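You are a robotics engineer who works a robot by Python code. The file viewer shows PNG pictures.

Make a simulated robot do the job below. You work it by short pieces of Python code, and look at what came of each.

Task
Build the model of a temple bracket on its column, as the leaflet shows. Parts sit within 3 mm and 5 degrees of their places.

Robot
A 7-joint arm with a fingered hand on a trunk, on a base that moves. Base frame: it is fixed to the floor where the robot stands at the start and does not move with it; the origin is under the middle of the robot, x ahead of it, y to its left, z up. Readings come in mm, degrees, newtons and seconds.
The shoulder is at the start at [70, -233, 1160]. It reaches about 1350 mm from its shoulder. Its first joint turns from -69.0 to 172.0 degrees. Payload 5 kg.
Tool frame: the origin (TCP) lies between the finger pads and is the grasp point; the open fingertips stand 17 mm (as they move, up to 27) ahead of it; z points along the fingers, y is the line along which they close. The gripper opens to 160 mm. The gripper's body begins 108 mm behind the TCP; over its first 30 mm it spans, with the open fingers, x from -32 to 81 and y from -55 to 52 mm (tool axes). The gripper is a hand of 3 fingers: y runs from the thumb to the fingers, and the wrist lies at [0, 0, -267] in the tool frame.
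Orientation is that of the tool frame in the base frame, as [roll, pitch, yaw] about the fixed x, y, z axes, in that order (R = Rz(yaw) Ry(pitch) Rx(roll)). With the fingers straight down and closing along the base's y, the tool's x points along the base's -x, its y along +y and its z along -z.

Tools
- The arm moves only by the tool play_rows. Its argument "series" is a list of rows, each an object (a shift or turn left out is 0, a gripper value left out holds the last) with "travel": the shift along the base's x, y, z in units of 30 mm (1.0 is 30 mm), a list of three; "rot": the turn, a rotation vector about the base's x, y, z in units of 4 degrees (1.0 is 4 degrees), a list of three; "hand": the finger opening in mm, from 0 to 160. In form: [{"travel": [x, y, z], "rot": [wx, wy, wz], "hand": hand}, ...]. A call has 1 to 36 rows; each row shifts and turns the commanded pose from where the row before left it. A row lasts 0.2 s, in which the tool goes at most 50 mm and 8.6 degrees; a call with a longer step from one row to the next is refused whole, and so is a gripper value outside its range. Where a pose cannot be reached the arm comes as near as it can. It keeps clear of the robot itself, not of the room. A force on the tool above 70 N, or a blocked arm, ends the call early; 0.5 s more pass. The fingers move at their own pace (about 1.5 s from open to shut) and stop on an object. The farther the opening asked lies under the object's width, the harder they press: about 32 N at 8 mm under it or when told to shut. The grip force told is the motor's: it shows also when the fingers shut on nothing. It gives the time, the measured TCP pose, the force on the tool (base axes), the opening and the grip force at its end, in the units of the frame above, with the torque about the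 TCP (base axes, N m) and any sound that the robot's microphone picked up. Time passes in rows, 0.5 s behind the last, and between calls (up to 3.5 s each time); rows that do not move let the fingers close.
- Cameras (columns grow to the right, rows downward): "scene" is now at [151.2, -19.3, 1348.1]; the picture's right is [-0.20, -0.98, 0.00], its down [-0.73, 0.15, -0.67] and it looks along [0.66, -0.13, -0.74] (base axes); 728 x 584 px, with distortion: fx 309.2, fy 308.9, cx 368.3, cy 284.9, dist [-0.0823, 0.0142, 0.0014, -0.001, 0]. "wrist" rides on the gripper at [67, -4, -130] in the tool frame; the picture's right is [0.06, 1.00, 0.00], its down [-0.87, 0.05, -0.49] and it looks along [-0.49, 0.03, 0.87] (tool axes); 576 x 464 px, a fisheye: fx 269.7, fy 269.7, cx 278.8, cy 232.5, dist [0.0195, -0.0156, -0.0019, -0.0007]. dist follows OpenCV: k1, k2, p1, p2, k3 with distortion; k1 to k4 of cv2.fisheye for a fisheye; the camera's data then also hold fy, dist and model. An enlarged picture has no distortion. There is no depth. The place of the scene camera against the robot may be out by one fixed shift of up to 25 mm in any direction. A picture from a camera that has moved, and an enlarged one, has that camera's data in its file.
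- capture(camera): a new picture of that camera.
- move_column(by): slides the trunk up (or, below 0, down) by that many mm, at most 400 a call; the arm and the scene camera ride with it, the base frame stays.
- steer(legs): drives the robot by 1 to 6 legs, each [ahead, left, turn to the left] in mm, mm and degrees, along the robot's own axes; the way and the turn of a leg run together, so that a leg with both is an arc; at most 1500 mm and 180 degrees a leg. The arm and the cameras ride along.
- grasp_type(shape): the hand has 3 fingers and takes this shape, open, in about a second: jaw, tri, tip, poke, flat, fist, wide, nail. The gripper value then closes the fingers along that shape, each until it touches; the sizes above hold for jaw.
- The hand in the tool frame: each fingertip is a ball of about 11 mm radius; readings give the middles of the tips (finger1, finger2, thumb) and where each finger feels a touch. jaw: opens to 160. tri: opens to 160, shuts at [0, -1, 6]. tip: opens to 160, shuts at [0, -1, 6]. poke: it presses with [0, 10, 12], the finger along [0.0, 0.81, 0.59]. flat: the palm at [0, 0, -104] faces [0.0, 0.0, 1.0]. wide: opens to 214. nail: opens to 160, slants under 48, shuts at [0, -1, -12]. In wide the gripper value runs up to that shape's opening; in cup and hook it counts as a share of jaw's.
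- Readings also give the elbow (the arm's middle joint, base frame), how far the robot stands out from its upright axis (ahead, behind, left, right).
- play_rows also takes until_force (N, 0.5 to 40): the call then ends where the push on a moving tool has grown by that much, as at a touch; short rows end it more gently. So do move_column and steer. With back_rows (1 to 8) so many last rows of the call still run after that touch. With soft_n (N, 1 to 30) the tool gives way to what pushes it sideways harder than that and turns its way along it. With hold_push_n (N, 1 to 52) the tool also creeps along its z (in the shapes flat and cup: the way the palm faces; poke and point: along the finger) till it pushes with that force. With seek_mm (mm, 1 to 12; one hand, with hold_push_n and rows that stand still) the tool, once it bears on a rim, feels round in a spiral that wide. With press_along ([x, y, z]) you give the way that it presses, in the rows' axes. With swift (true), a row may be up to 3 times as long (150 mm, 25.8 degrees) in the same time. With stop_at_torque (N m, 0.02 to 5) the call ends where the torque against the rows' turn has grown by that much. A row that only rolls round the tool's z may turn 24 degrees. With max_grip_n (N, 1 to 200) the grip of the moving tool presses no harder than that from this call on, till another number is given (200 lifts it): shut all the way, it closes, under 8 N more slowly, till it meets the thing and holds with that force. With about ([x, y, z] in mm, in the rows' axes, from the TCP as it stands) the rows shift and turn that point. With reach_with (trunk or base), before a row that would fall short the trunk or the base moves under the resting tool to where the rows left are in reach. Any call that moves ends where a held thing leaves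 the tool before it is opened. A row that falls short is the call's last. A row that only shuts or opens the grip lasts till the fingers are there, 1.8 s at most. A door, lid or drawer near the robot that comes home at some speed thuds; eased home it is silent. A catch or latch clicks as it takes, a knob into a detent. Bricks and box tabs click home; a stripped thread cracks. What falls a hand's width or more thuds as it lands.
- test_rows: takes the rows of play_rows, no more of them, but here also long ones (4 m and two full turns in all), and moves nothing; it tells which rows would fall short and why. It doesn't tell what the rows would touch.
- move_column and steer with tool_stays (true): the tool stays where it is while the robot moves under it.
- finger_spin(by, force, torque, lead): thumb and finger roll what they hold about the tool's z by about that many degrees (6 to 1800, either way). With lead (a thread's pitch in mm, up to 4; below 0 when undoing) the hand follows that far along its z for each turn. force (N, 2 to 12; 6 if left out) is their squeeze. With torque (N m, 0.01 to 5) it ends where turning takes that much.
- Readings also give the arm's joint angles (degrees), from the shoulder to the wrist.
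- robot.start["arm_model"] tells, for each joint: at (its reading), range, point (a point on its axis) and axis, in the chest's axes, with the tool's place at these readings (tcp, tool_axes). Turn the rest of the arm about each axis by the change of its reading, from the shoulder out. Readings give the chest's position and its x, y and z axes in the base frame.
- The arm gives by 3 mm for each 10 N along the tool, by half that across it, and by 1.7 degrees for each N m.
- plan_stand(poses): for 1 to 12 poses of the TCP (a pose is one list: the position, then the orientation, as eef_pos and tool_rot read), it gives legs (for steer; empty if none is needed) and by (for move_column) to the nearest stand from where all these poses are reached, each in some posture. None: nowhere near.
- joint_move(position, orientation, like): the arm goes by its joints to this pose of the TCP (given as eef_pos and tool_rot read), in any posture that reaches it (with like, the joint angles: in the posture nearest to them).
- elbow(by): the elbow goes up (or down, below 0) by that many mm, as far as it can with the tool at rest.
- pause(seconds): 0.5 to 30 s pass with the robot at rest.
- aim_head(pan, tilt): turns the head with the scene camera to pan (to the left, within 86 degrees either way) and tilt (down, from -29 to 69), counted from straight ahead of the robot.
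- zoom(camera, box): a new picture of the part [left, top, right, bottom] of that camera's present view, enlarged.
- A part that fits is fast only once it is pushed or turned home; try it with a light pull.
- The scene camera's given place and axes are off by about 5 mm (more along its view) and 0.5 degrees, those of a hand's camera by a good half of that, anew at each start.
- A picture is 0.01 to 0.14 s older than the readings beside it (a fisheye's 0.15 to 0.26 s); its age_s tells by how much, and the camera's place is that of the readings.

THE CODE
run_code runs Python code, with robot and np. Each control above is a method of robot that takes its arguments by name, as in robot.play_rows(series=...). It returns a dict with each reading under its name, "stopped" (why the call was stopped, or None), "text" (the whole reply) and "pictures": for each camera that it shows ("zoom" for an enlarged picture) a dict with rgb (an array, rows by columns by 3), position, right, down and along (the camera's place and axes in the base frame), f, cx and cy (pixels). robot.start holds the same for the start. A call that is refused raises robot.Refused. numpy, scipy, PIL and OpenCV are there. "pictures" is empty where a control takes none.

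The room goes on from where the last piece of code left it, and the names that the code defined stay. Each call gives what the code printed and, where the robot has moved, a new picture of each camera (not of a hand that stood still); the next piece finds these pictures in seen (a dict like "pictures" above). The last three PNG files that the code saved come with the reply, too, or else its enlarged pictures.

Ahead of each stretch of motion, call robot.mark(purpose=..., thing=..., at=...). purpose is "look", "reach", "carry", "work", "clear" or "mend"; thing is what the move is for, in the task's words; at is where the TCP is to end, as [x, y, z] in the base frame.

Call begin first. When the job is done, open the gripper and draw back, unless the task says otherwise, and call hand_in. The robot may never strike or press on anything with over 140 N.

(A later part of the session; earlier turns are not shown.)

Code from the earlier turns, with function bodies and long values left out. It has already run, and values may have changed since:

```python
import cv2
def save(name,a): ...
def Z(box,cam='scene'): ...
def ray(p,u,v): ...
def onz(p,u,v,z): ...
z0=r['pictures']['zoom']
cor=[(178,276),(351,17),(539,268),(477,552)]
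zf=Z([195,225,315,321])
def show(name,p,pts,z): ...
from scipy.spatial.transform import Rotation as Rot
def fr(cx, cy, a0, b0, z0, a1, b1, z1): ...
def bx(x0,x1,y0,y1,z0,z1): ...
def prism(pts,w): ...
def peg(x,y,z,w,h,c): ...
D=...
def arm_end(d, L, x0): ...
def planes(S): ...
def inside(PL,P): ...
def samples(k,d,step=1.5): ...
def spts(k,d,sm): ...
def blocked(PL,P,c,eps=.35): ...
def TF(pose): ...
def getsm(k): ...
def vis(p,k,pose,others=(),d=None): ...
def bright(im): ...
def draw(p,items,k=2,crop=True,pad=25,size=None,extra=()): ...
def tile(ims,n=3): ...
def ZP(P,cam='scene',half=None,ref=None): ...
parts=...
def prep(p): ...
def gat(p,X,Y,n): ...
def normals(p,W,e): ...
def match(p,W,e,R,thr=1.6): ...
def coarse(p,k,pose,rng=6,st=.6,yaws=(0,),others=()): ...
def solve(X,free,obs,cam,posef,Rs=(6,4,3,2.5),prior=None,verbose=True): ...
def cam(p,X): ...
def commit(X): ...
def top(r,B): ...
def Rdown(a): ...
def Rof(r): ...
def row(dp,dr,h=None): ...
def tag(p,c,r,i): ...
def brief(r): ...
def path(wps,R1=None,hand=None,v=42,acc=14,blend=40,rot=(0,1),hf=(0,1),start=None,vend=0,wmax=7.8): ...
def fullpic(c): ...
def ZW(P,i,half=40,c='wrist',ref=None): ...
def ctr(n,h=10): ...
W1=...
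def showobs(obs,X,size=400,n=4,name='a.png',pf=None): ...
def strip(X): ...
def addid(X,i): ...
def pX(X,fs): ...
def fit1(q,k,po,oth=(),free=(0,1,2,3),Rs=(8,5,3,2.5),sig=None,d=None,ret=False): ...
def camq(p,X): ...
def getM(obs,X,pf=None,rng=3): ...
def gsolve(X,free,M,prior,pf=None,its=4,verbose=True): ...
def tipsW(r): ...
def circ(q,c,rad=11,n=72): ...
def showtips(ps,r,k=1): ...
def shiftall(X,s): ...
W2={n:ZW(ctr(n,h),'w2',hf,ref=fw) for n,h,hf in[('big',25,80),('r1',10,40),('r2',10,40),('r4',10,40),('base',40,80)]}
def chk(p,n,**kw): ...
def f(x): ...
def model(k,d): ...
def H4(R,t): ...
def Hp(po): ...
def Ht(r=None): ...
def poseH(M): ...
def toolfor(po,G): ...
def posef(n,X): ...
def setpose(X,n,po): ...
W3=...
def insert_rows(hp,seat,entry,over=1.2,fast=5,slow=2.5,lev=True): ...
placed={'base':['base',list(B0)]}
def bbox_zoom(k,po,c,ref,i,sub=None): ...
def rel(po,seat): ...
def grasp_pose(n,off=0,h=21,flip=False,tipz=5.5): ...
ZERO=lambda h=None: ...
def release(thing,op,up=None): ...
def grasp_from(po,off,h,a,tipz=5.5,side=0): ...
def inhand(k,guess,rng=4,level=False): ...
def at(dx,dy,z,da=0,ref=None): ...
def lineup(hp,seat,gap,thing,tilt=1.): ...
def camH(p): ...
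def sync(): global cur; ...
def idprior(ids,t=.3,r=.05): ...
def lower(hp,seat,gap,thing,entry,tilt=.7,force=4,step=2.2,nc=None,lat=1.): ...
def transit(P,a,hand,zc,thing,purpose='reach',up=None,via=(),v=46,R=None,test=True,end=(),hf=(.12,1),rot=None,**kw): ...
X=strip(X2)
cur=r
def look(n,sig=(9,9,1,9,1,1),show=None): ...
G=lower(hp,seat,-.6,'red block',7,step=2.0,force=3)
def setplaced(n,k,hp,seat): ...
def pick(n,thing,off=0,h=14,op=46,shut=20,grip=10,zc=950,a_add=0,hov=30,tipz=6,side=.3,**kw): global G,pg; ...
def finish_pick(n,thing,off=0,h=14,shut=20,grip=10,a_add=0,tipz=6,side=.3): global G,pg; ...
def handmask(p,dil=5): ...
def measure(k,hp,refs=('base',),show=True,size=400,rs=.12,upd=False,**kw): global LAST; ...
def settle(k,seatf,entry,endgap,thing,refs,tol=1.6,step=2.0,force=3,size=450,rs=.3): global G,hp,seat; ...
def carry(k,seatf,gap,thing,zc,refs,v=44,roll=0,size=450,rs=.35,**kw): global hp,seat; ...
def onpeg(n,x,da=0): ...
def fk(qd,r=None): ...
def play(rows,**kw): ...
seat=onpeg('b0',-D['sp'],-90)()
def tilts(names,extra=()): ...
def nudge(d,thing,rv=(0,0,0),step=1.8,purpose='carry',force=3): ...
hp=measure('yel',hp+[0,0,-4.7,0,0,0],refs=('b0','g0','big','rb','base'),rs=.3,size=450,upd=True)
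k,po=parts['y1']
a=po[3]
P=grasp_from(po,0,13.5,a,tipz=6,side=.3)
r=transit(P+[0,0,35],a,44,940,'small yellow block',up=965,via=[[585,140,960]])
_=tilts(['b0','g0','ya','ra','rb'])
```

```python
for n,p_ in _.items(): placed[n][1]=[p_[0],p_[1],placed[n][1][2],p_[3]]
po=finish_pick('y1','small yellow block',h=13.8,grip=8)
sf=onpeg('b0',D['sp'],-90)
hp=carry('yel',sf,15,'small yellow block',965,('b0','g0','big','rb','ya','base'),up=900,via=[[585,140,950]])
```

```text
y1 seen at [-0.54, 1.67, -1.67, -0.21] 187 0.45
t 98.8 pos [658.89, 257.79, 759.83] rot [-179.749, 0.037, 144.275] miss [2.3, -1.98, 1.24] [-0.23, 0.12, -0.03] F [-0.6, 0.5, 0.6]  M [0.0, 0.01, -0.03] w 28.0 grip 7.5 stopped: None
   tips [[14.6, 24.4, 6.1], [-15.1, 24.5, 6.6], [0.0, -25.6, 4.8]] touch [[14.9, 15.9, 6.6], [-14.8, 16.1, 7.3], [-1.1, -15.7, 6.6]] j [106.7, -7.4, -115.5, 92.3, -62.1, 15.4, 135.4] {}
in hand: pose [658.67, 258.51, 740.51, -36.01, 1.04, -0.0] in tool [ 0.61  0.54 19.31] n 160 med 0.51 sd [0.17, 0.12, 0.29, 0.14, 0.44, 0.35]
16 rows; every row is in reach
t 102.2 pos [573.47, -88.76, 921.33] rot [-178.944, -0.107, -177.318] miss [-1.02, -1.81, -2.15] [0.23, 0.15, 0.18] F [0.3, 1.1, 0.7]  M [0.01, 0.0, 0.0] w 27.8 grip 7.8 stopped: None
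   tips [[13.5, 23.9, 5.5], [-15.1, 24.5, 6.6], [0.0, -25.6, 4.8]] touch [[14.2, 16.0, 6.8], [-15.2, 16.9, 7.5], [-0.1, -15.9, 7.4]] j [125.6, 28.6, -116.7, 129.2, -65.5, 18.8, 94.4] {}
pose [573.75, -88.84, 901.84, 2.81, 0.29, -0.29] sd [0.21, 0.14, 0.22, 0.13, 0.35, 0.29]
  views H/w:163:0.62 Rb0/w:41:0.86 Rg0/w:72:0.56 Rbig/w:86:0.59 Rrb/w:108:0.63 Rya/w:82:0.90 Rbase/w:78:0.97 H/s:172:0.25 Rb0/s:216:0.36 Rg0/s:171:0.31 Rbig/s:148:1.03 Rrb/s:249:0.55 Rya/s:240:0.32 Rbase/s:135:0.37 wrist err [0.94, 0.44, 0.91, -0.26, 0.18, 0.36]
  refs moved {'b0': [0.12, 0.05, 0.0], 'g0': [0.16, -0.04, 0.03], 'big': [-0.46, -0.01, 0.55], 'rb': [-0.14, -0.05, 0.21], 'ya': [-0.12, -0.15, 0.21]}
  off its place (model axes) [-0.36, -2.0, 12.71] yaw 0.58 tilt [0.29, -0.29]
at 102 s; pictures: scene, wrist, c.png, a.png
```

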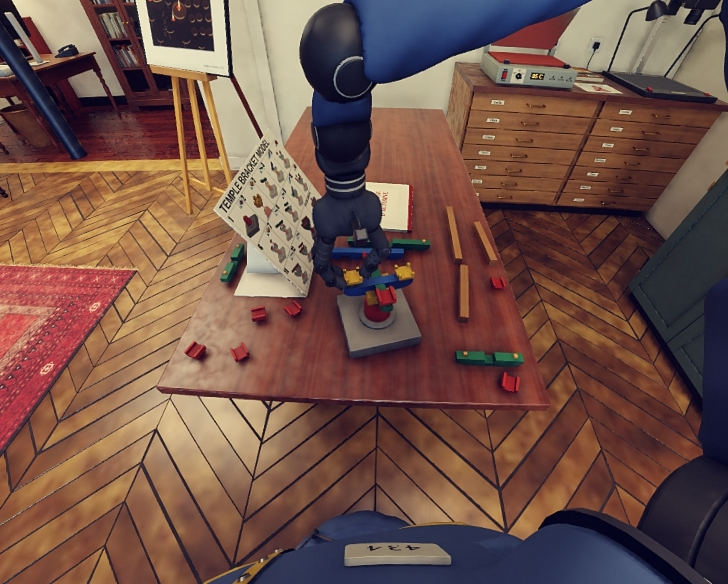

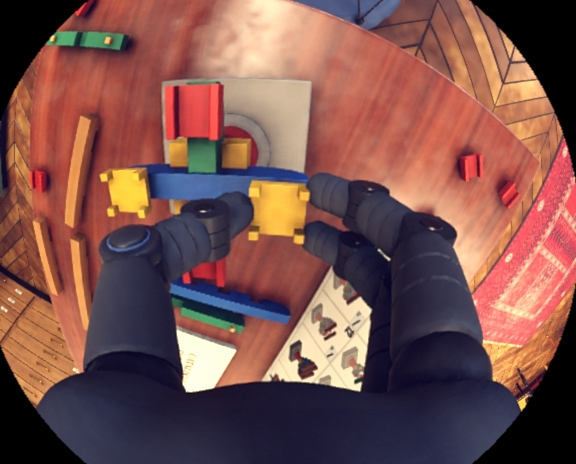

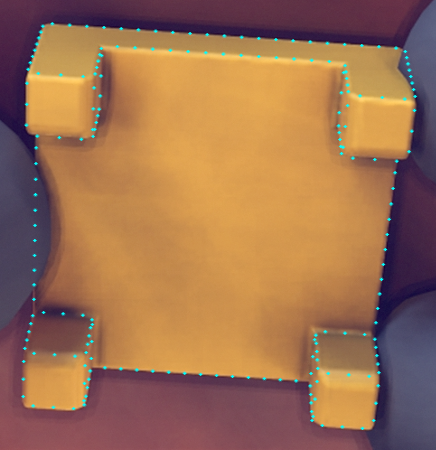

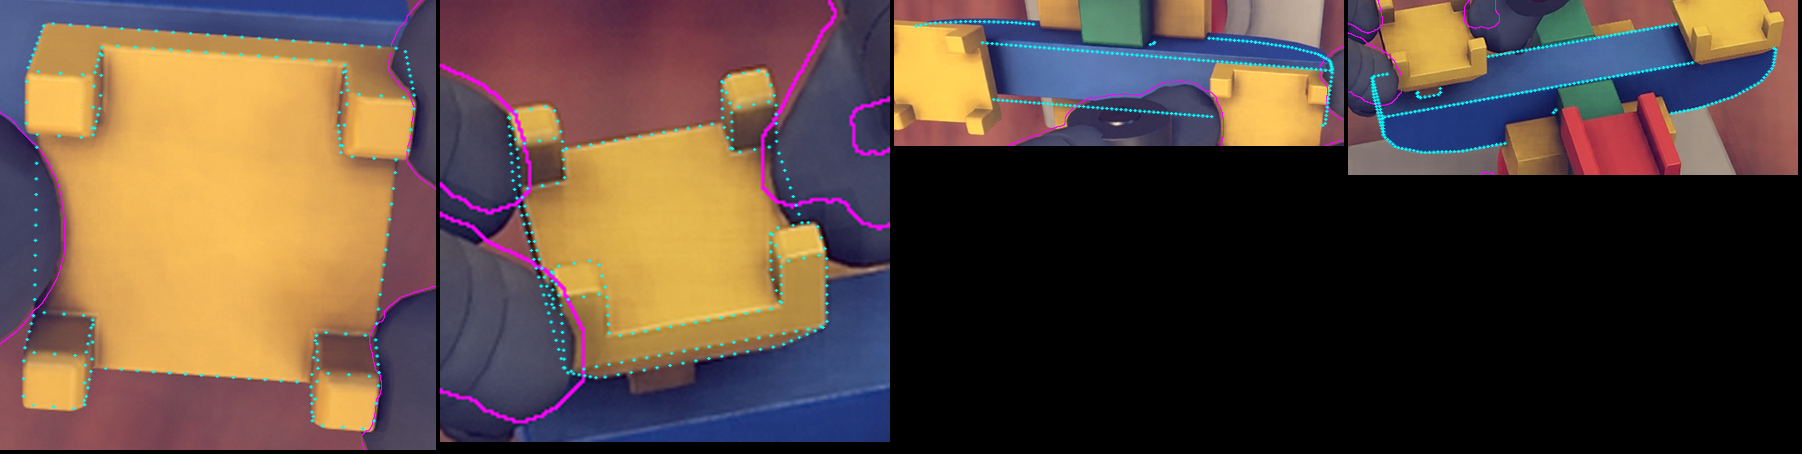

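```python
def stage(k,seatf,d,thing,refs,rv=(0,0,0),show=False,upd=True,rs=.25,step=1.8,size=450):
    global hp,seat,G
    G=np.linalg.inv(Ht())@Hp(hp);H0=Hp(hp)
    # turn about the part's own origin
    Rr=Rot.from_rotvec(np.radians(rv)).as_matrix();arm_=np.array(cur['eef_pos'])-hp[:3]
    nudge(np.array(d)+Rr@arm_-arm_,thing,rv,step=step)
    guess=poseH(H4(Rr@H0[:3,:3],H0[:3,3]+d))
    hp=measure(k,guess,refs=refs,rs=rs,upd=upd,show=show,size=size,rng=2.5);seat=seatf();rel(hp,seat)
def errs(tmax=1.5):
    R=Rot.from_euler('z',hp[3],degrees=True);t=np.array([hp[4],hp[5],0]);t=np.where(np.abs(t)>tmax,-.7*t,0)
    rv=R.apply(t);rv[2]=(seat[3]-hp[3]+45)%90-45
    return seat[:2]-hp[:2],hp[2]-seat[2],rv
def approach(k,seatf,entry,endgap,thing,refs,support,tol=.8,tmax=1.5,yawtol=1.5,dip=2.3):
    global seat
    seat=seatf()
    for i in range(4):
        e,gap,rv=errs(tmax)
        if gap>entry+3: stage(k,seatf,[*(e*.85),-(gap-entry-1.9)],thing,refs,rv,step=2.5)
        elif np.linalg.norm(e)>tol or abs(rv[2])>yawtol: stage(k,seatf,[*(e*.75),-max(0,min(.5,gap-entry-1))],thing,refs,[0,0,rv[2]])
        else: break
    else: print('NOT ALIGNED');return False
    e,gap,rv=errs()
    stage(k,seatf,[*(e*.5),-(gap-entry+dip)],thing,refs,[0,0,rv[2]*.7],upd=False)
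    tl=tilts(support,[(k,hp)])
    if any(np.abs(v[4:]).max()>1.2 for v in tl.values()) or cur['stopped']: print('CHECK: support tilted or force');return False
    e,gap,rv=errs()
    stage(k,seatf,[*(e*.3),-(gap-endgap)],thing,refs,show=True);tilts(support,[(k,hp)]);return True
ok=approach('yel',sf,7,1.3,'small yellow block',('b0','g0','rb','ya','base'),['b0'])
```

```text
t 103.1 pos [573.18, -85.81, 918.98] rot [-178.979, -0.069, -177.786] miss [-0.51, 1.23, 1.46] [0.04, -0.04, 0.11] F [-0.4, 0.8, 0.0]  M [-0.04, 0.03, 0.01] w 27.8 grip 7.5 stopped: None
   tips [[13.5, 23.9, 5.5], [-15.1, 24.5, 6.6], [0.0, -25.6, 4.8]] touch [[15.5, 16.0, 7.0], [-14.8, 15.5, 6.6], [-0.7, -16.3, 8.0]] j [125.2, 28.4, -116.6, 129.2, -65.4, 18.5, 95.1] {}
pose [574.26, -86.84, 898.04, 2.1, 0.67, -0.82] sd [0.2, 0.14, 0.22, 0.13, 0.37, 0.32]
  views H/w:160:0.93 Rb0/w:141:0.32 Rg0/w:98:0.32 Rrb/w:168:0.73 Rya/w:210:0.61 Rbase/w:78:0.50 H/s:173:0.47 Rb0/s:209:0.32 Rg0/s:164:0.38 Rrb/s:248:0.50 Rya/s:241:0.29 Rbase/s:134:0.27 wrist err [1.21, -0.59, 0.23, -0.11, 0.15, 0.02]
  refs moved {'b0': [-0.24, 0.04, 0.16], 'g0': [-0.06, 0.03, 0.03], 'rb': [-0.07, -0.02, -0.09], 'ya': [-0.11, 0.31, -0.04]}
  off its place (model axes) [0.65, -0.09, 8.87] yaw -0.29 tilt [0.67, -0.82]
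t 104.0 pos [573.21, -85.56, 914.53] rot [-178.974, -0.105, -177.818] miss [0.36, 0.23, -0.28] [-0.01, 0.04, -0.24] F [-0.1, -0.1, 0.4]  M [0.01, -0.02, 0.0] w 27.8 grip 8.2 stopped: None
   tips [[13.5, 23.9, 5.5], [-15.1, 24.5, 6.6], [0.0, -25.6, 4.8]] touch [[14.9, 16.1, 7.7], [-15.3, 15.4, 6.9], [0.1, -16.0, 7.6]] j [124.8, 28.3, -116.7, 129.2, -65.4, 18.0, 95.2] {}
pose [574.23, -86.88, 894.12, 2.2, 0.73, -0.95] sd [0.21, 0.14, 0.23, 0.14, 0.39, 0.35]
  views H/w:160:1.08 Rb0/w:137:0.34 Rg0/w:103:0.34 Rrb/w:140:0.55 Rya/w:203:0.66 Rbase/w:77:0.55 H/s:173:0.82 Rb0/s:190:0.38 Rg0/s:162:0.40 Rrb/s:246:0.53 Rya/s:241:0.40 Rbase/s:134:0.30 wrist err [0.86, -0.81, 0.93, -0.22, 0.07, 0.15]
  refs moved {'b0': [-0.08, 0.04, 0.13], 'g0': [-0.01, 0.08, 0.02], 'rb': [-0.06, 0.07, 0.09], 'ya': [0.03, 0.14, 0.08]}
  off its place (model axes) [0.62, -0.12, 4.95] yaw -0.19 tilt [0.73, -0.95]
   b0 [0.11, 0.1, 0.22, -0.12, -0.03, 0.23] 144 192
t 105.1 pos [573.31, -87.13, 910.59] rot [-179.008, -0.146, -177.859] miss [0.29, -1.6, -0.29] [0.03, 0.04, -0.04] F [-0.8, 1.1, -0.3]  M [0.01, 0.01, 0.02] w 27.8 grip 8.1 stopped: None
   tips [[13.5, 23.9, 5.5], [-15.1, 24.5, 6.6], [0.0, -25.6, 4.8]] touch [[15.1, 15.8, 7.5], [-14.6, 16.8, 7.2], [0.2, -16.1, 7.9]] j [124.5, 28.3, -116.8, 129.2, -65.3, 17.5, 95.2] {}
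pose [573.3, -86.69, 890.47, 1.97, 0.64, -0.8] sd [0.2, 0.14, 0.22, 0.13, 0.37, 0.31]
  views H/w:161:0.80 Rb0/w:135:0.37 Rg0/w:102:0.35 Rrb/w:164:0.52 Rya/w:194:0.51 Rbase/w:76:0.59 H/s:168:0.57 Rb0/s:178:0.43 Rg0/s:151:0.52 Rrb/s:248:0.43 Rya/s:242:0.40 Rbase/s:134:0.27 wrist err [-0.08, 0.85, 0.83, -0.01, 0.05, -0.06]
  refs moved {'b0': [-0.12, 0.02, 0.58], 'g0': [0.01, 0.0, 0.26], 'rb': [-0.03, -0.24, 0.16], 'ya': [0.37, 0.16, 0.48]}
  off its place (model axes) [0.37, 0.08, 1.26] yaw -1.00 tilt [0.64, -0.8]
   b0 [0.2, 0.04, 0.32, -0.09, -0.29, 0.23] 159 172
at 105 s; pictures: scene, wrist, a.png
```

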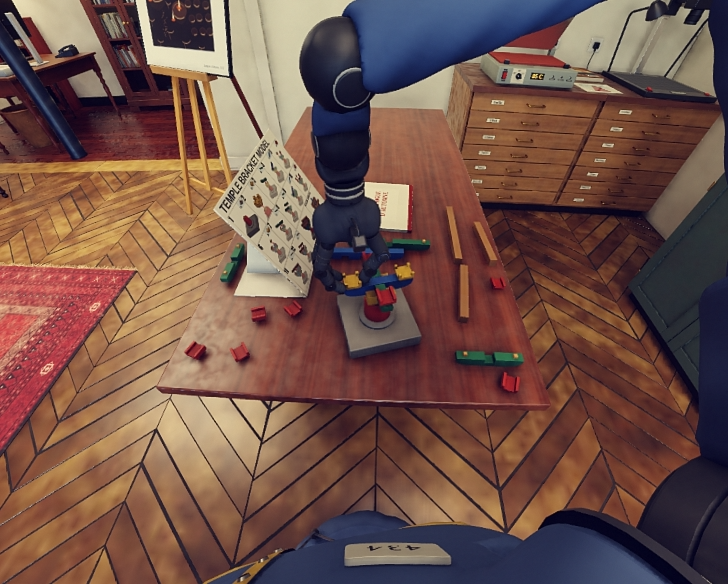

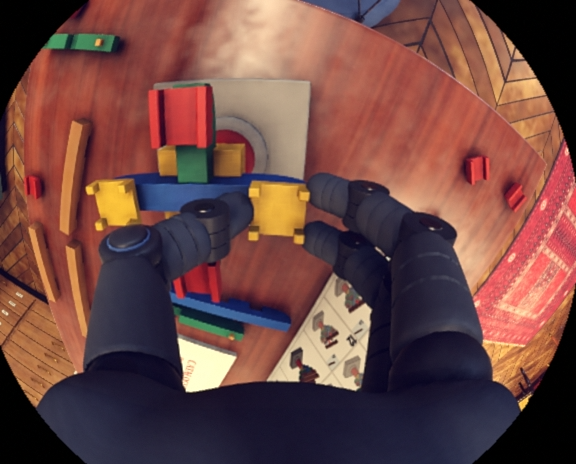

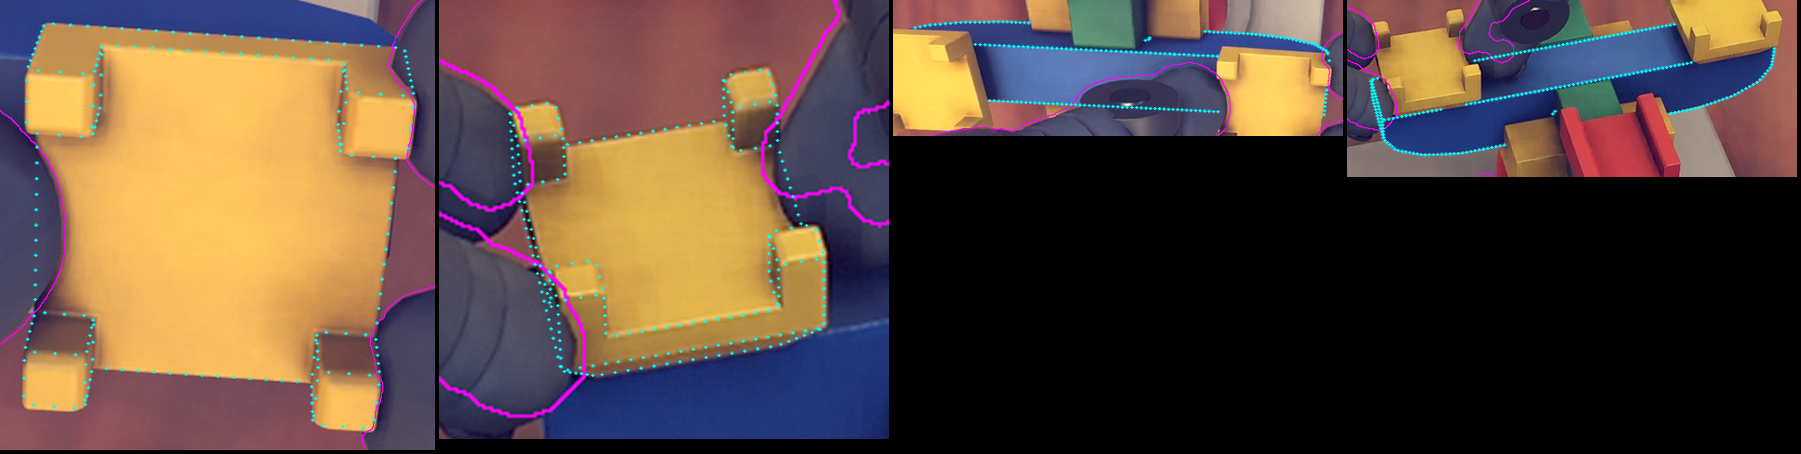

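```python
setplaced('yb','yel',hp,seat)
def inframe(po,P):
    return Rot.from_euler('z',-po[3],degrees=True).apply(np.array(P)-np.array(po[:3]))
def corners(n):
    k,po=parts[n];V=np.vstack(model(k,D));lo,hi=V.min(0),V.max(0);Rm,t=TF(po)
    return np.array([[x,y,0] for x in(lo[0],hi[0]) for y in(lo[1],hi[1])])@Rm.T+t
print('bl in gl',inframe(parts['gl'][1],corners('bl'))[:,:2])
print('m2 in ml',inframe(parts['ml'][1],corners('m2'))[:,:2],'m1 in ml',inframe(parts['ml'][1],corners('m1'))[:,:2])
k,po=parts['gl'];a=po[3]-180;P=grasp_from(po,57,22,a);p0=np.array(cur['eef_pos']);print(P,a)
print(robot.test_rows(series=[row([0,0,60],[0,0,0]),row(P+[0,0,160]-p0-[0,0,60],[0,0,np.radians(a-2.6)]),row([0,0,-160],[0,0,0])])['text'])
```

```text
bl in gl [[-41.97  32.78]
 [-42.97  52.51]
 [181.38  44.14]
 [180.38  63.86]]
m2 in ml [[-334.57    1.57]
 [-332.08   21.16]
 [-156.16  -21.07]
 [-153.67   -1.48]] m1 in ml [[-126.49 -108.85]
 [-128.58  -89.21]
 [  52.34  -89.82]
 [  50.25  -70.18]]
[ 824.27 -290.59  767.97] -105.116575880481
every row is in reach
fingertips at the last pose, as now bent (base frame): [[851.0, -282.0, 762.0], [843.0, -311.0, 762.0], [799.0, -283.0, 764.0]]
at 105 s; pictures: scene, wrist
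```

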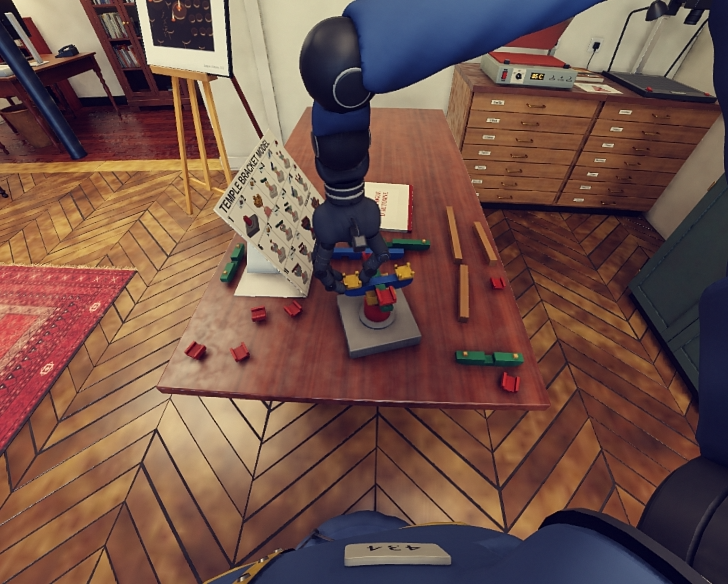

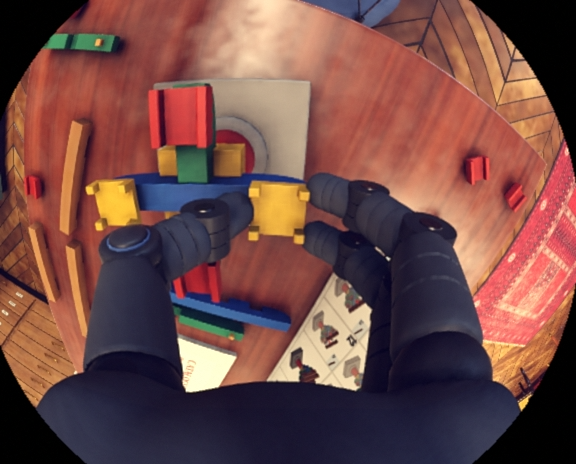

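```python
release('small yellow block',42)
P=grasp_from(po,58,22,a,tipz=6,side=.3)
r=transit(P+[0,0,38],a,32,960,'long green arm')
pg=look('gl',show='c.png');_=look('bl')
_=tilts(['b0','g0','ya','yb','ra','rb'])
```

```text
t 106.3 pos [573.31, -87.25, 910.69] rot [-179.006, -0.147, -177.872] miss [0.0, -0.12, 0.1] [-0.0, 0.0, -0.01] F [-0.3, -0.7, -0.1] [0.1, 0.01, -0.04] M [0.03, 0.0, 0.02] w 40.7 grip 0.0 stopped: None
   tips [[15.0, 32.5, 7.0], [-14.9, 31.6, 7.0], [-0.2, -33.7, 5.2]] touch None j [124.5, 28.4, -116.8, 129.3, -65.3, 17.5, 95.2] {}
21 rows; every row is in reach
t 111.0 pos [823.59, -289.65, 807.57] rot [-179.904, 0.153, 75.001] miss [-0.71, 1.98, 1.1] [-0.12, 0.13, 0.12] F [-0.1, -0.5, 0.2]  M [-0.01, -0.01, -0.03] w 31.5 grip 0.1 stopped: None
   tips [[14.6, 26.8, 6.8], [-15.4, 26.2, 7.0], [-0.2, -28.2, 5.0]] touch None j [111.3, 37.5, -123.7, 94.6, -68.6, 14.7, 159.9] {}
gl seen at [0.01, 1.23, 1.23, 0.01] 274 0.2
bl seen at [-0.1, 1.23, 0.96, 0.03] 260 0.33
   b0 [0.17, 0.05, 0.27, -0.21, -0.1, 0.4] 189 202
   g0 [-0.1, 0.13, -0.07, 0.0, -0.1, 0.18] 178 203
   ya [0.18, -0.0, 0.37, 0.15, -0.04, -0.18] 222 242
   yb [-0.11, -0.18, -0.09, -0.0, 0.24, -0.47] 192 242
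   ra [-0.03, 0.51, -0.18, 0.25, 0.17, -0.38] 228 247
   rb [0.22, 0.18, 0.16, 0.04, 0.25, -0.53] 203 246
at 111 s; pictures: scene, wrist, c.png
```

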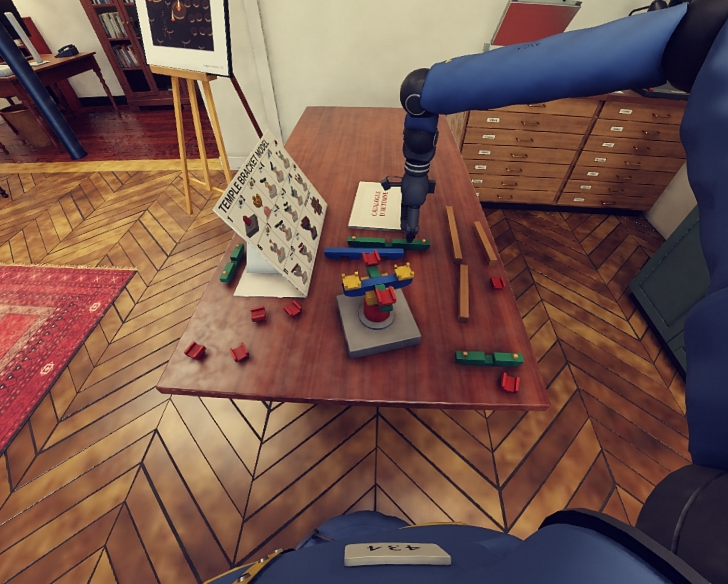

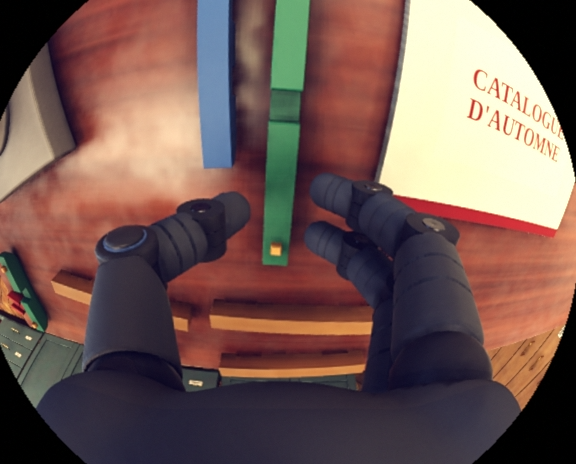

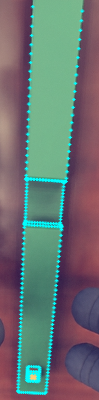

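```python
for n,p_ in _.items(): placed[n][1]=[p_[0],p_[1],placed[n][1][2],p_[3]]
po=finish_pick('gl','long green arm',off=58,h=20.5,shut=8,grip=26,a_add=-180)
def seat_gl():
    a_,b_=np.array(placed['ra'][1]),np.array(placed['rb'][1]);ya,yb=np.array(placed['ya'][1]),np.array(placed['yb'][1])
    d=a_[:2]-b_[:2];u=d/np.linalg.norm(d);m=(a_[:2]+b_[:2])/2
    m=m+u*(((ya[:2]+yb[:2])/2-m)@u)     # along: in line with the yellow blocks
    return np.array([*m,a_[2]+D['rF'],np.degrees(np.arctan2(d[1],d[0]))])
print(seat_gl(),{n:np.round(v[1],2).tolist() for n,v in placed.items()})
```

```text
gl seen at [0.02, 1.24, 1.24, 0.01] 275 0.21
t 113.3 pos [825.41, -288.08, 766.78] rot [-179.969, 0.153, 74.978] miss [1.08, 2.31, -1.42] [-0.14, 0.07, 0.09] F [-0.6, -0.7, -0.4]  M [-0.01, 0.0, 0.02] w 20.4 grip 25.9 stopped: None
   tips [[15.0, 17.6, 5.2], [-14.8, 18.3, 5.2], [0.4, -19.0, 3.1]] touch [[14.2, 9.8, 5.4], [-15.2, 9.7, 4.8], [-0.1, -10.0, 3.2]] j [106.8, 38.2, -121.0, 93.7, -69.0, 11.4, 159.0] {}
in hand: pose [840.23, -232.45, 740.91, -105.26, -1.09, 0.03] in tool [57.64 -0.09 25.71] n 257 med 0.25 sd [0.31, 0.22, 0.76, 0.09, 0.81, 0.44]
[ 575.85 -140.7   901.01    2.77] {'base': [575.32, -141.2, 740.47, 2.77], 'big': [575.43, -141.48, 839.79, 2.89], 'g0': [575.8, -141.02, 863.33, 2.67], 'b0': [575.91, -140.65, 863.72, 92.76], 'ra': [630.53, -138.05, 889.04, 2.81], 'rb': [522.54, -143.28, 889.36, 2.42], 'ya': [578.51, -194.74, 889.13, 3.59], 'yb': [573.2, -86.87, 889.21, 1.97]}
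at 113 s; pictures: scene, wrist, c.png
```

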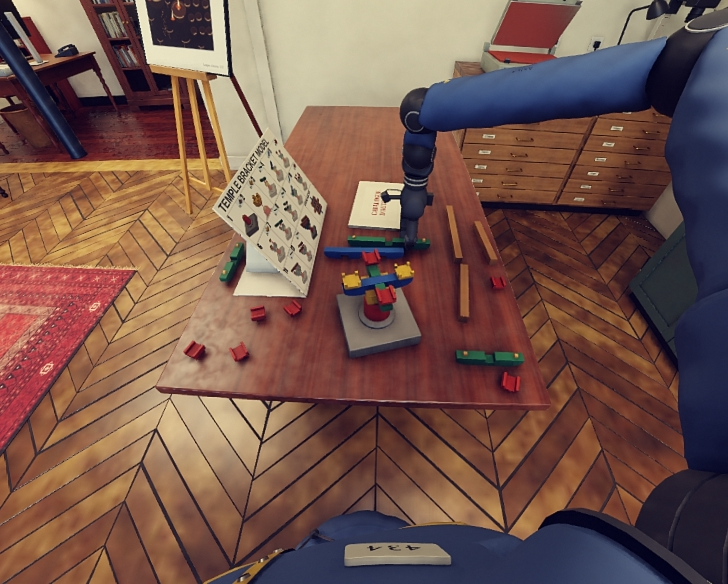

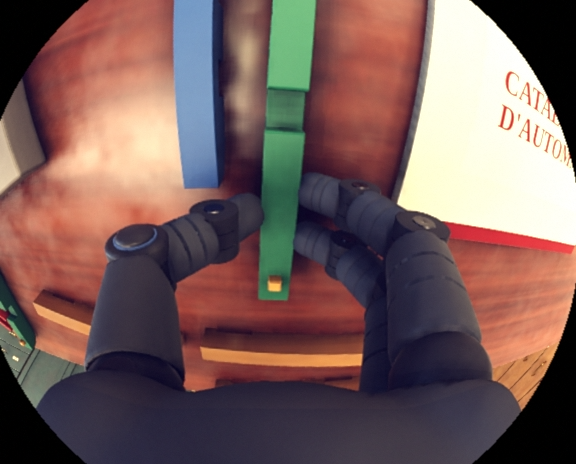

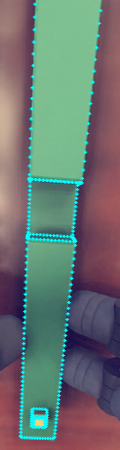

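```python
G[:3,:3]=(np.linalg.inv(Ht())@Hp([*po[:4],-.8,0]))[:3,:3]
hp=carry('gl',seat_gl,21,'long green arm',972,('ra','rb','ya','yb','b0','base'),v=38,size=520)
```

```text
20 rows; every row is in reach
t 117.8 pos [633.7, -141.42, 949.04] rot [179.185, -0.202, -176.939] miss [0.35, -3.49, 1.16] [0.03, 0.36, 0.05] F [0.7, 0.3, -0.3]  M [0.0, -0.06, 0.02] w 20.2 grip 25.9 stopped: None
   tips [[15.0, 17.6, 5.2], [-14.8, 18.3, 5.2], [0.4, -19.0, 3.1]] touch [[15.3, 10.9, 4.8], [-14.8, 10.9, 5.4], [0.1, -8.9, 3.1]] j [127.4, 34.3, -119.3, 122.8, -67.3, 21.9, 82.1] {}
pose [576.46, -143.99, 921.65, 2.94, -0.83, -0.99] sd [0.18, 0.14, 0.19, 0.04, 0.28, 0.08]
  views H/w:265:0.34 Rra/w:44:0.58 Rrb/w:68:0.66 Rya/w:202:0.81 Ryb/w:197:0.77 Rb0/w:68:0.45 Rbase/w:101:0.51 H/s:488:0.34 Rra/s:120:0.45 Rrb/s:124:0.34 Rya/s:240:0.24 Ryb/s:241:0.35 Rb0/s:164:0.27 Rbase/s:135:0.41 wrist err [0.39, -0.09, 0.12, 0.11, 0.15, -0.02]
  refs moved {'ra': [-0.45, -0.19, -0.01], 'rb': [-0.19, -0.21, -0.02], 'ya': [0.12, -0.1, -0.02], 'yb': [-0.25, -0.17, -0.04], 'b0': [-0.05, 0.11, 0.24]}
  off its place (model axes) [0.52, -3.14, 20.64] yaw 0.16 tilt [-0.83, -0.99]
at 118 s; pictures: scene, wrist, a.png
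```

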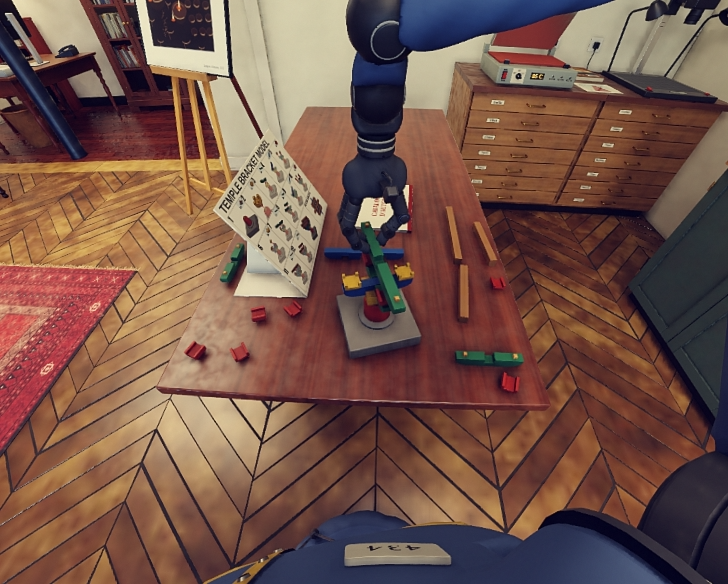

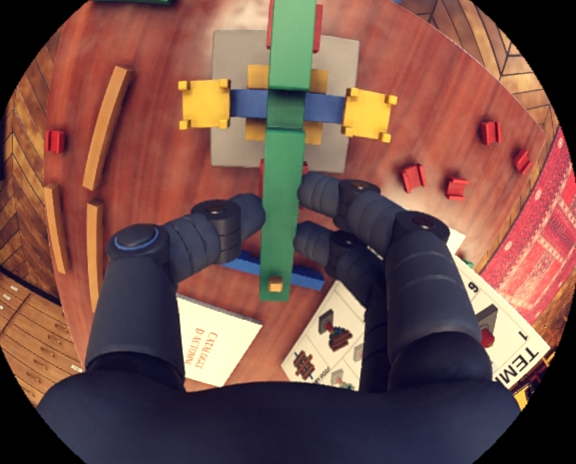

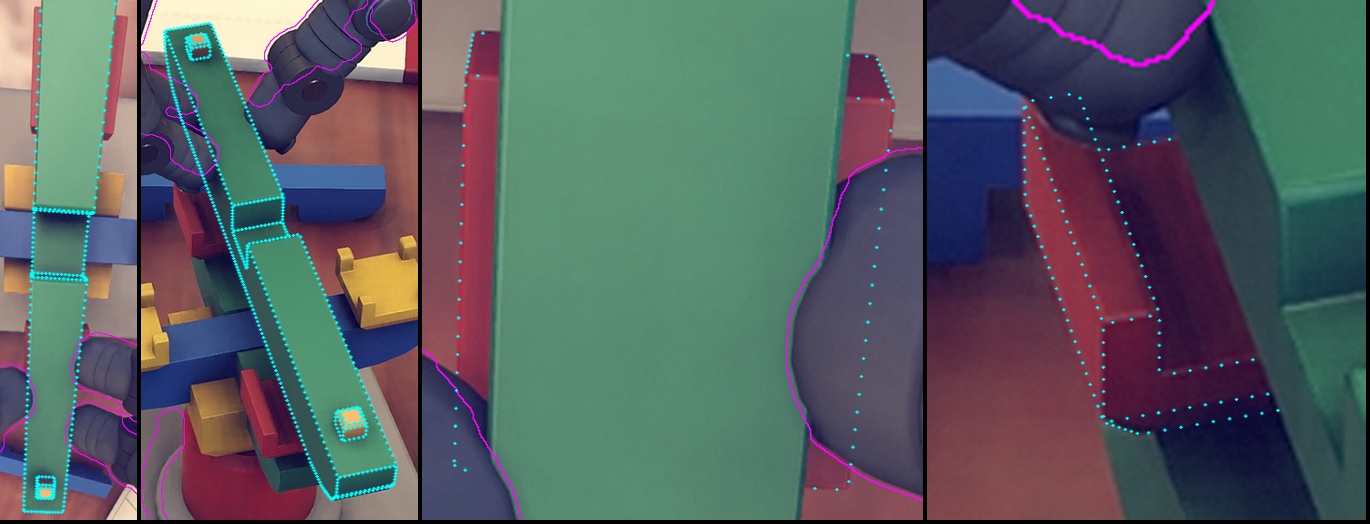

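```python
ok=approach('gl',seat_gl,8,1.5,'long green arm',('ra','rb','ya','yb','b0','base'),['rb','b0'],tol=.6,tmax=.6,yawtol=.35,dip=2.8)
```

```text
t 119.3 pos [633.52, -139.88, 937.45] rot [178.566, -0.513, -176.947] miss [0.04, -0.68, -0.15] [0.06, -0.38, 0.15] F [-0.4, -1.2, -0.2]  M [0.03, -0.01, -0.02] w 20.2 grip 26.0 stopped: None
   tips [[15.0, 17.6, 5.2], [-14.8, 18.3, 5.2], [0.4, -19.0, 3.1]] touch [[15.0, 11.2, 5.5], [-14.7, 11.1, 4.7], [0.0, -8.8, 3.4]] j [126.2, 34.5, -119.3, 122.8, -66.7, 21.1, 82.1] {}
pose [575.63, -141.89, 910.35, 2.87, -0.12, -0.57] sd [0.16, 0.13, 0.19, 0.04, 0.28, 0.08]
  views H/w:256:0.34 Rra/w:43:0.58 Rrb/w:68:1.03 Rya/w:198:0.81 Ryb/w:192:0.82 Rb0/w:62:0.38 Rbase/w:94:0.65 H/s:487:0.25 Rra/s:79:0.26 Rrb/s:109:0.28 Rya/s:240:0.27 Ryb/s:240:0.32 Rb0/s:168:0.25 Rbase/s:137:0.29 wrist err [0.05, 0.04, -0.07, 0.09, 0.22, -0.05]
  refs moved {'ra': [-0.07, 0.11, 0.07], 'rb': [0.01, 0.04, 0.06], 'ya': [-0.02, 0.03, 0.09], 'yb': [-0.05, 0.03, 0.06], 'b0': [-0.06, -0.0, 0.05]}
  off its place (model axes) [-0.17, -1.07, 9.32] yaw 0.05 tilt [-0.12, -0.57]
t 119.9 pos [632.6, -139.15, 936.51] rot [178.454, -0.563, -176.968] miss [-1.01, -0.03, -0.62] [0.11, 0.06, 0.03] F [0.2, 0.2, -1.6]  M [0.0, 0.0, -0.01] w 20.2 grip 26.4 stopped: None
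   tips [[15.0, 17.6, 5.2], [-14.8, 18.3, 5.2], [0.4, -19.0, 3.1]] touch [[14.2, 11.0, 4.9], [-14.6, 10.8, 5.2], [0.4, -8.8, 2.6]] j [126.1, 34.4, -119.3, 122.7, -66.7, 21.0, 82.1] {}
pose [576.09, -141.45, 909.33, 2.82, -0.07, -0.47] sd [0.16, 0.13, 0.19, 0.04, 0.28, 0.08]
  views H/w:264:0.49 Rra/w:43:0.46 Rrb/w:65:0.92 Rya/w:197:0.77 Ryb/w:189:0.63 Rb0/w:60:0.35 Rbase/w:94:0.62 H/s:485:0.30 Rra/s:73:0.27 Rrb/s:109:0.40 Rya/s:241:0.35 Ryb/s:242:0.31 Rb0/s:165:0.23 Rbase/s:136:0.28 wrist err [1.11, -0.24, 0.18, -0.02, 0.17, -0.01]
  refs moved {'ra': [-0.04, 0.08, 0.06], 'rb': [-0.04, 0.01, 0.09], 'ya': [-0.01, 0.05, 0.01], 'yb': [-0.09, 0.03, -0.02], 'b0': [-0.03, 0.01, 0.02]}
  off its place (model axes) [0.36, -0.71, 8.28] yaw -0.04 tilt [-0.07, -0.47]
t 120.6 pos [633.04, -137.65, 936.16] rot [178.515, -0.509, -177.025] miss [0.74, 0.95, -0.35] [-0.06, -0.06, -0.09] F [0.7, -0.5, -0.4]  M [0.0, -0.02, 0.02] w 20.2 grip 25.6 stopped: None
   tips [[15.0, 17.6, 5.2], [-14.8, 18.3, 5.2], [0.4, -19.0, 3.1]] touch [[15.0, 11.1, 4.4], [-15.2, 11.4, 5.6], [0.0, -8.6, 2.8]] j [126.0, 34.3, -119.2, 122.7, -66.7, 21.0, 82.3] {}
pose [576.09, -140.26, 908.55, 2.87, 0.17, -0.55] sd [0.18, 0.14, 0.2, 0.05, 0.31, 0.09]
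  views H/w:261:1.05 Rra/w:79:0.87 Rrb/w:112:0.73 Rya/w:196:0.89 Ryb/w:192:0.57 Rb0/w:40:0.30 Rbase/w:91:0.71 H/s:480:0.65 Rra/s:70:0.53 Rrb/s:106:0.32 Rya/s:237:0.75 Ryb/s:244:0.40 Rb0/s:170:0.24 Rbase/s:136:0.27 wrist err [0.45, -0.73, 0.45, -0.13, 0.24, 0.02]
  refs moved {'ra': [-0.02, 0.13, 0.02], 'rb': [-0.01, 0.12, 0.24], 'ya': [0.05, 0.17, 0.03], 'yb': [0.05, 0.09, -0.03], 'b0': [0.02, -0.02, -0.02]}
  off its place (model axes) [0.37, 0.36, 7.48] yaw 0.01 tilt [0.17, -0.55]
t 121.4 pos [633.05, -136.77, 933.98] rot [178.435, -0.499, -177.023] miss [0.19, 1.07, 0.1] [0.08, -0.01, 0.0] F [1.0, -0.4, -0.5]  M [-0.04, -0.04, 0.01] w 20.2 grip 26.1 stopped: None
   tips [[15.0, 17.6, 5.2], [-14.8, 18.3, 5.2], [0.4, -19.0, 3.1]] touch [[14.7, 10.2, 5.0], [-15.7, 10.4, 4.5], [0.5, -9.0, 3.0]] j [125.8, 34.4, -119.3, 122.9, -66.6, 20.7, 82.3] {}
pose [575.23, -140.41, 907.03, 2.88, -0.14, -0.67] sd [0.16, 0.14, 0.19, 0.04, 0.3, 0.08]
  views H/w:258:0.38 Rra/w:69:0.50 Rrb/w:106:0.53 Rya/w:125:0.76 Ryb/w:193:0.58 Rb0/w:61:0.36 Rbase/w:90:0.72 H/s:470:0.30 Rra/s:67:0.54 Rrb/s:107:1.01 Rya/s:239:0.20 Ryb/s:244:0.37 Rb0/s:166:0.26 Rbase/s:136:0.26 wrist err [0.18, -1.51, 0.96, -0.04, 0.29, 0.09]
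  refs moved {'ra': [-0.04, 0.07, -0.02], 'rb': [-0.04, 0.28, 0.17], 'ya': [0.08, -0.27, 0.08], 'yb': [0.0, -0.03, 0.08], 'b0': [0.02, 0.05, 0.04]}
  off its place (model axes) [-0.5, 0.25, 5.95] yaw 0.01 tilt [-0.14, -0.67]
   rb [0.05, -0.06, 0.08, 0.08, -0.23, 0.1] 75 104
   b0 [0.12, -0.02, 0.3, -0.19, -0.34, 0.26] 152 166
t 122.5 pos [634.45, -138.71, 929.47] rot [178.526, -0.502, -176.972] miss [1.25, -1.87, -0.06] [-0.09, -0.0, 0.05] F [0.5, 0.1, 0.3]  M [-0.01, -0.03, -0.02] w 19.7 grip 26.5 stopped: None
   tips [[15.0, 17.6, 5.2], [-14.8, 18.3, 5.2], [-0.5, -18.4, 3.0]] touch [[15.2, 10.0, 5.4], [-14.4, 10.2, 5.5], [0.2, -9.9, 4.2]] j [125.5, 34.4, -119.3, 122.8, -66.5, 20.3, 82.3] {}
pose [575.62, -140.95, 902.95, 2.88, 0.38, -0.74] sd [0.16, 0.14, 0.19, 0.04, 0.31, 0.08]
  views H/w:265:0.40 Rra/w:52:0.76 Rrb/w:63:0.89 Rya/w:185:0.63 Ryb/w:189:0.79 Rb0/w:51:0.30 Rbase/w:89:0.56 H/s:467:0.29 Rra/s:57:0.37 Rrb/s:102:0.42 Rya/s:241:0.25 Ryb/s:241:0.35 Rb0/s:166:0.25 Rbase/s:136:0.23 wrist err [-0.81, -0.03, 0.85, 0.15, 0.26, -0.01]
  refs moved {'ra': [0.02, -0.11, 0.01], 'rb': [-0.03, -0.06, 0.06], 'ya': [-0.03, -0.19, -0.07], 'yb': [0.0, -0.12, 0.05], 'b0': [0.01, 0.06, 0.02]}
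  off its place (model axes) [-0.12, -0.23, 1.86] yaw 0.04 tilt [0.38, -0.74]
   rb [0.03, -0.15, 0.05, -0.07, -0.16, 0.09] 74 103
   b0 [0.1, -0.1, 0.26, -0.17, -0.41, 0.21] 147 165
at 123 s; pictures: scene, wrist, a.png
```

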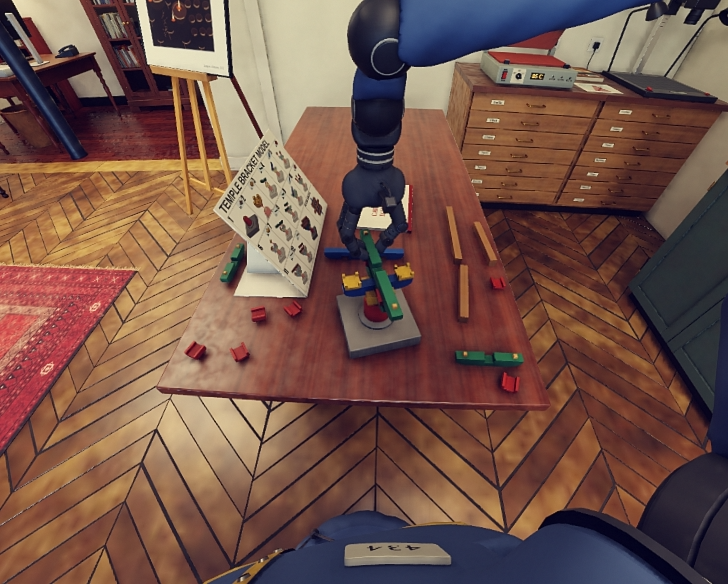

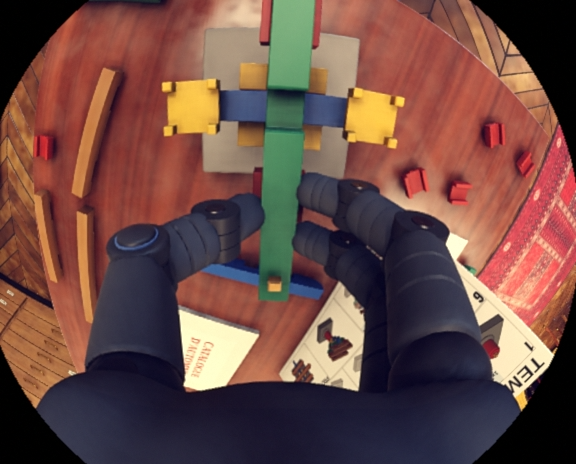

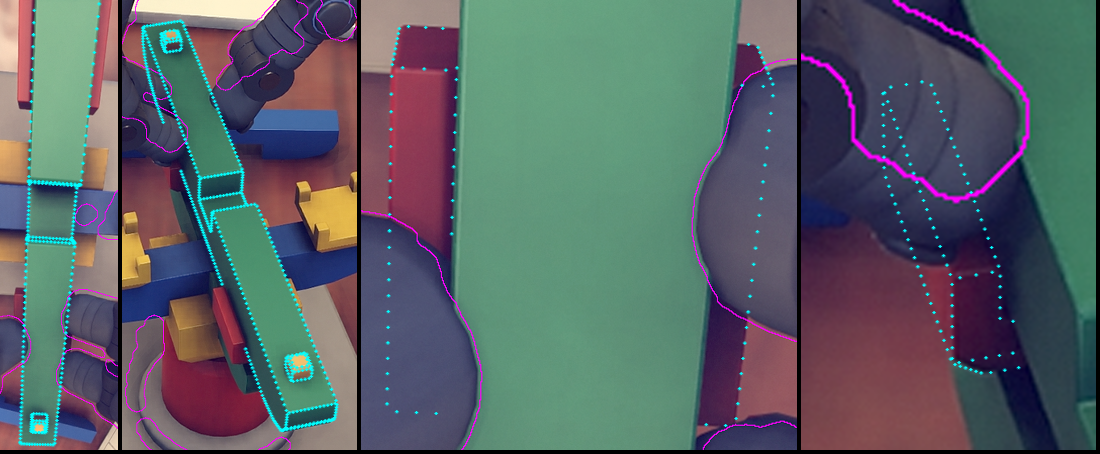

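```python
zf['cam']='scene';q=cam(zf,X);zc0=cam(z0,X);rays=[ray(zc0,*c) for c in cor]
BL=onz(zc0,*cor[3],X['T']+2);BR=onz(zc0,*cor[2],X['T']+2);e=(BR-BL)/np.linalg.norm(BR-BL);el=e.copy()
TL,TR=top(rays[0],BL),top(rays[1],BR);nl=np.array([-el[1],el[0],0])
def lf(P): d=np.array(P)-BL;return np.array([d@el,d@nl,P[2]])
F=onz(q,329,287,X['T']+2);print('support foot',lf(F),'plate corner',lf(onz(q,250,422,X['T']+2)),'TL',lf(TL))
d=ray(q,331,105);t=((F-q['position'])@el)/(d@el);print('support edge higher up',lf(q['position']+t*d))
print('g2',lf(np.array(parts['g2'][1][:3])),parts['g2'][1])
w_=[p for p in [W3['y1'],W1['r1'],W2['r1']]]
save('a.png',tile([bright(Z([400,180,570,330],'wrist')['rgb']),bright(ZW(np.array([800,170,830.]),None,70,'scene')['rgb'])],2))
```

```text
support foot [ 79.09 181.45 742.47] plate corner [ -4.56 190.88 742.47] TL [   0.    152.83 1001.64]
support edge higher up [ 79.09 149.26 852.49]
g2 [104.51 225.52 740.47] [np.float64(844.4505731469121), np.float64(210.01111827708309), np.float64(740.4659302578201), np.float64(-13.382202227306108)]
at 123 s; pictures: a.png
```

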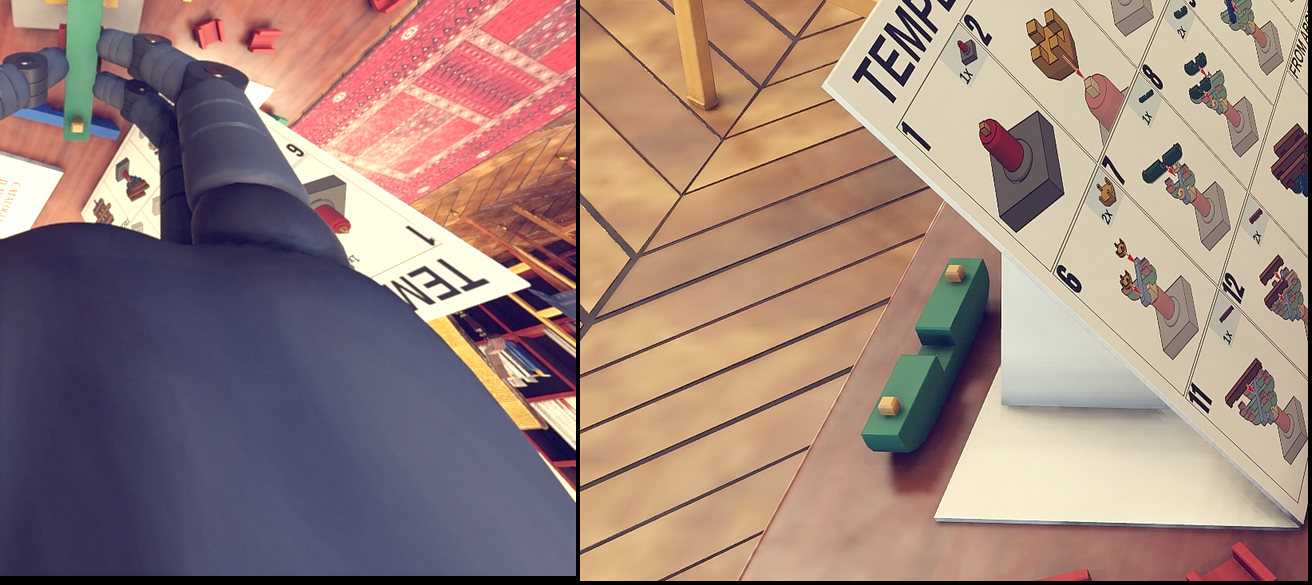

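```python
Ks=ZW(np.array(cur['eef_pos'])+[0,0,20],None,60,'scene');Kw=tag(Z([180,150,420,300],'wrist'),'wrist',cur,None);Kr=dict(cur)
def grid(p,r):
    q=cam(p,X);im=bright(bright(p['rgb']));H=Ht(r)
    return im
save('a.png',tile([cv2.resize(grid(Ks,cur),None,fx=1.5,fy=1.5),cv2.resize(grid(Kw,cur),None,fx=1.5,fy=1.5)],2))
```

```text
at 123 s; pictures: a.png
```

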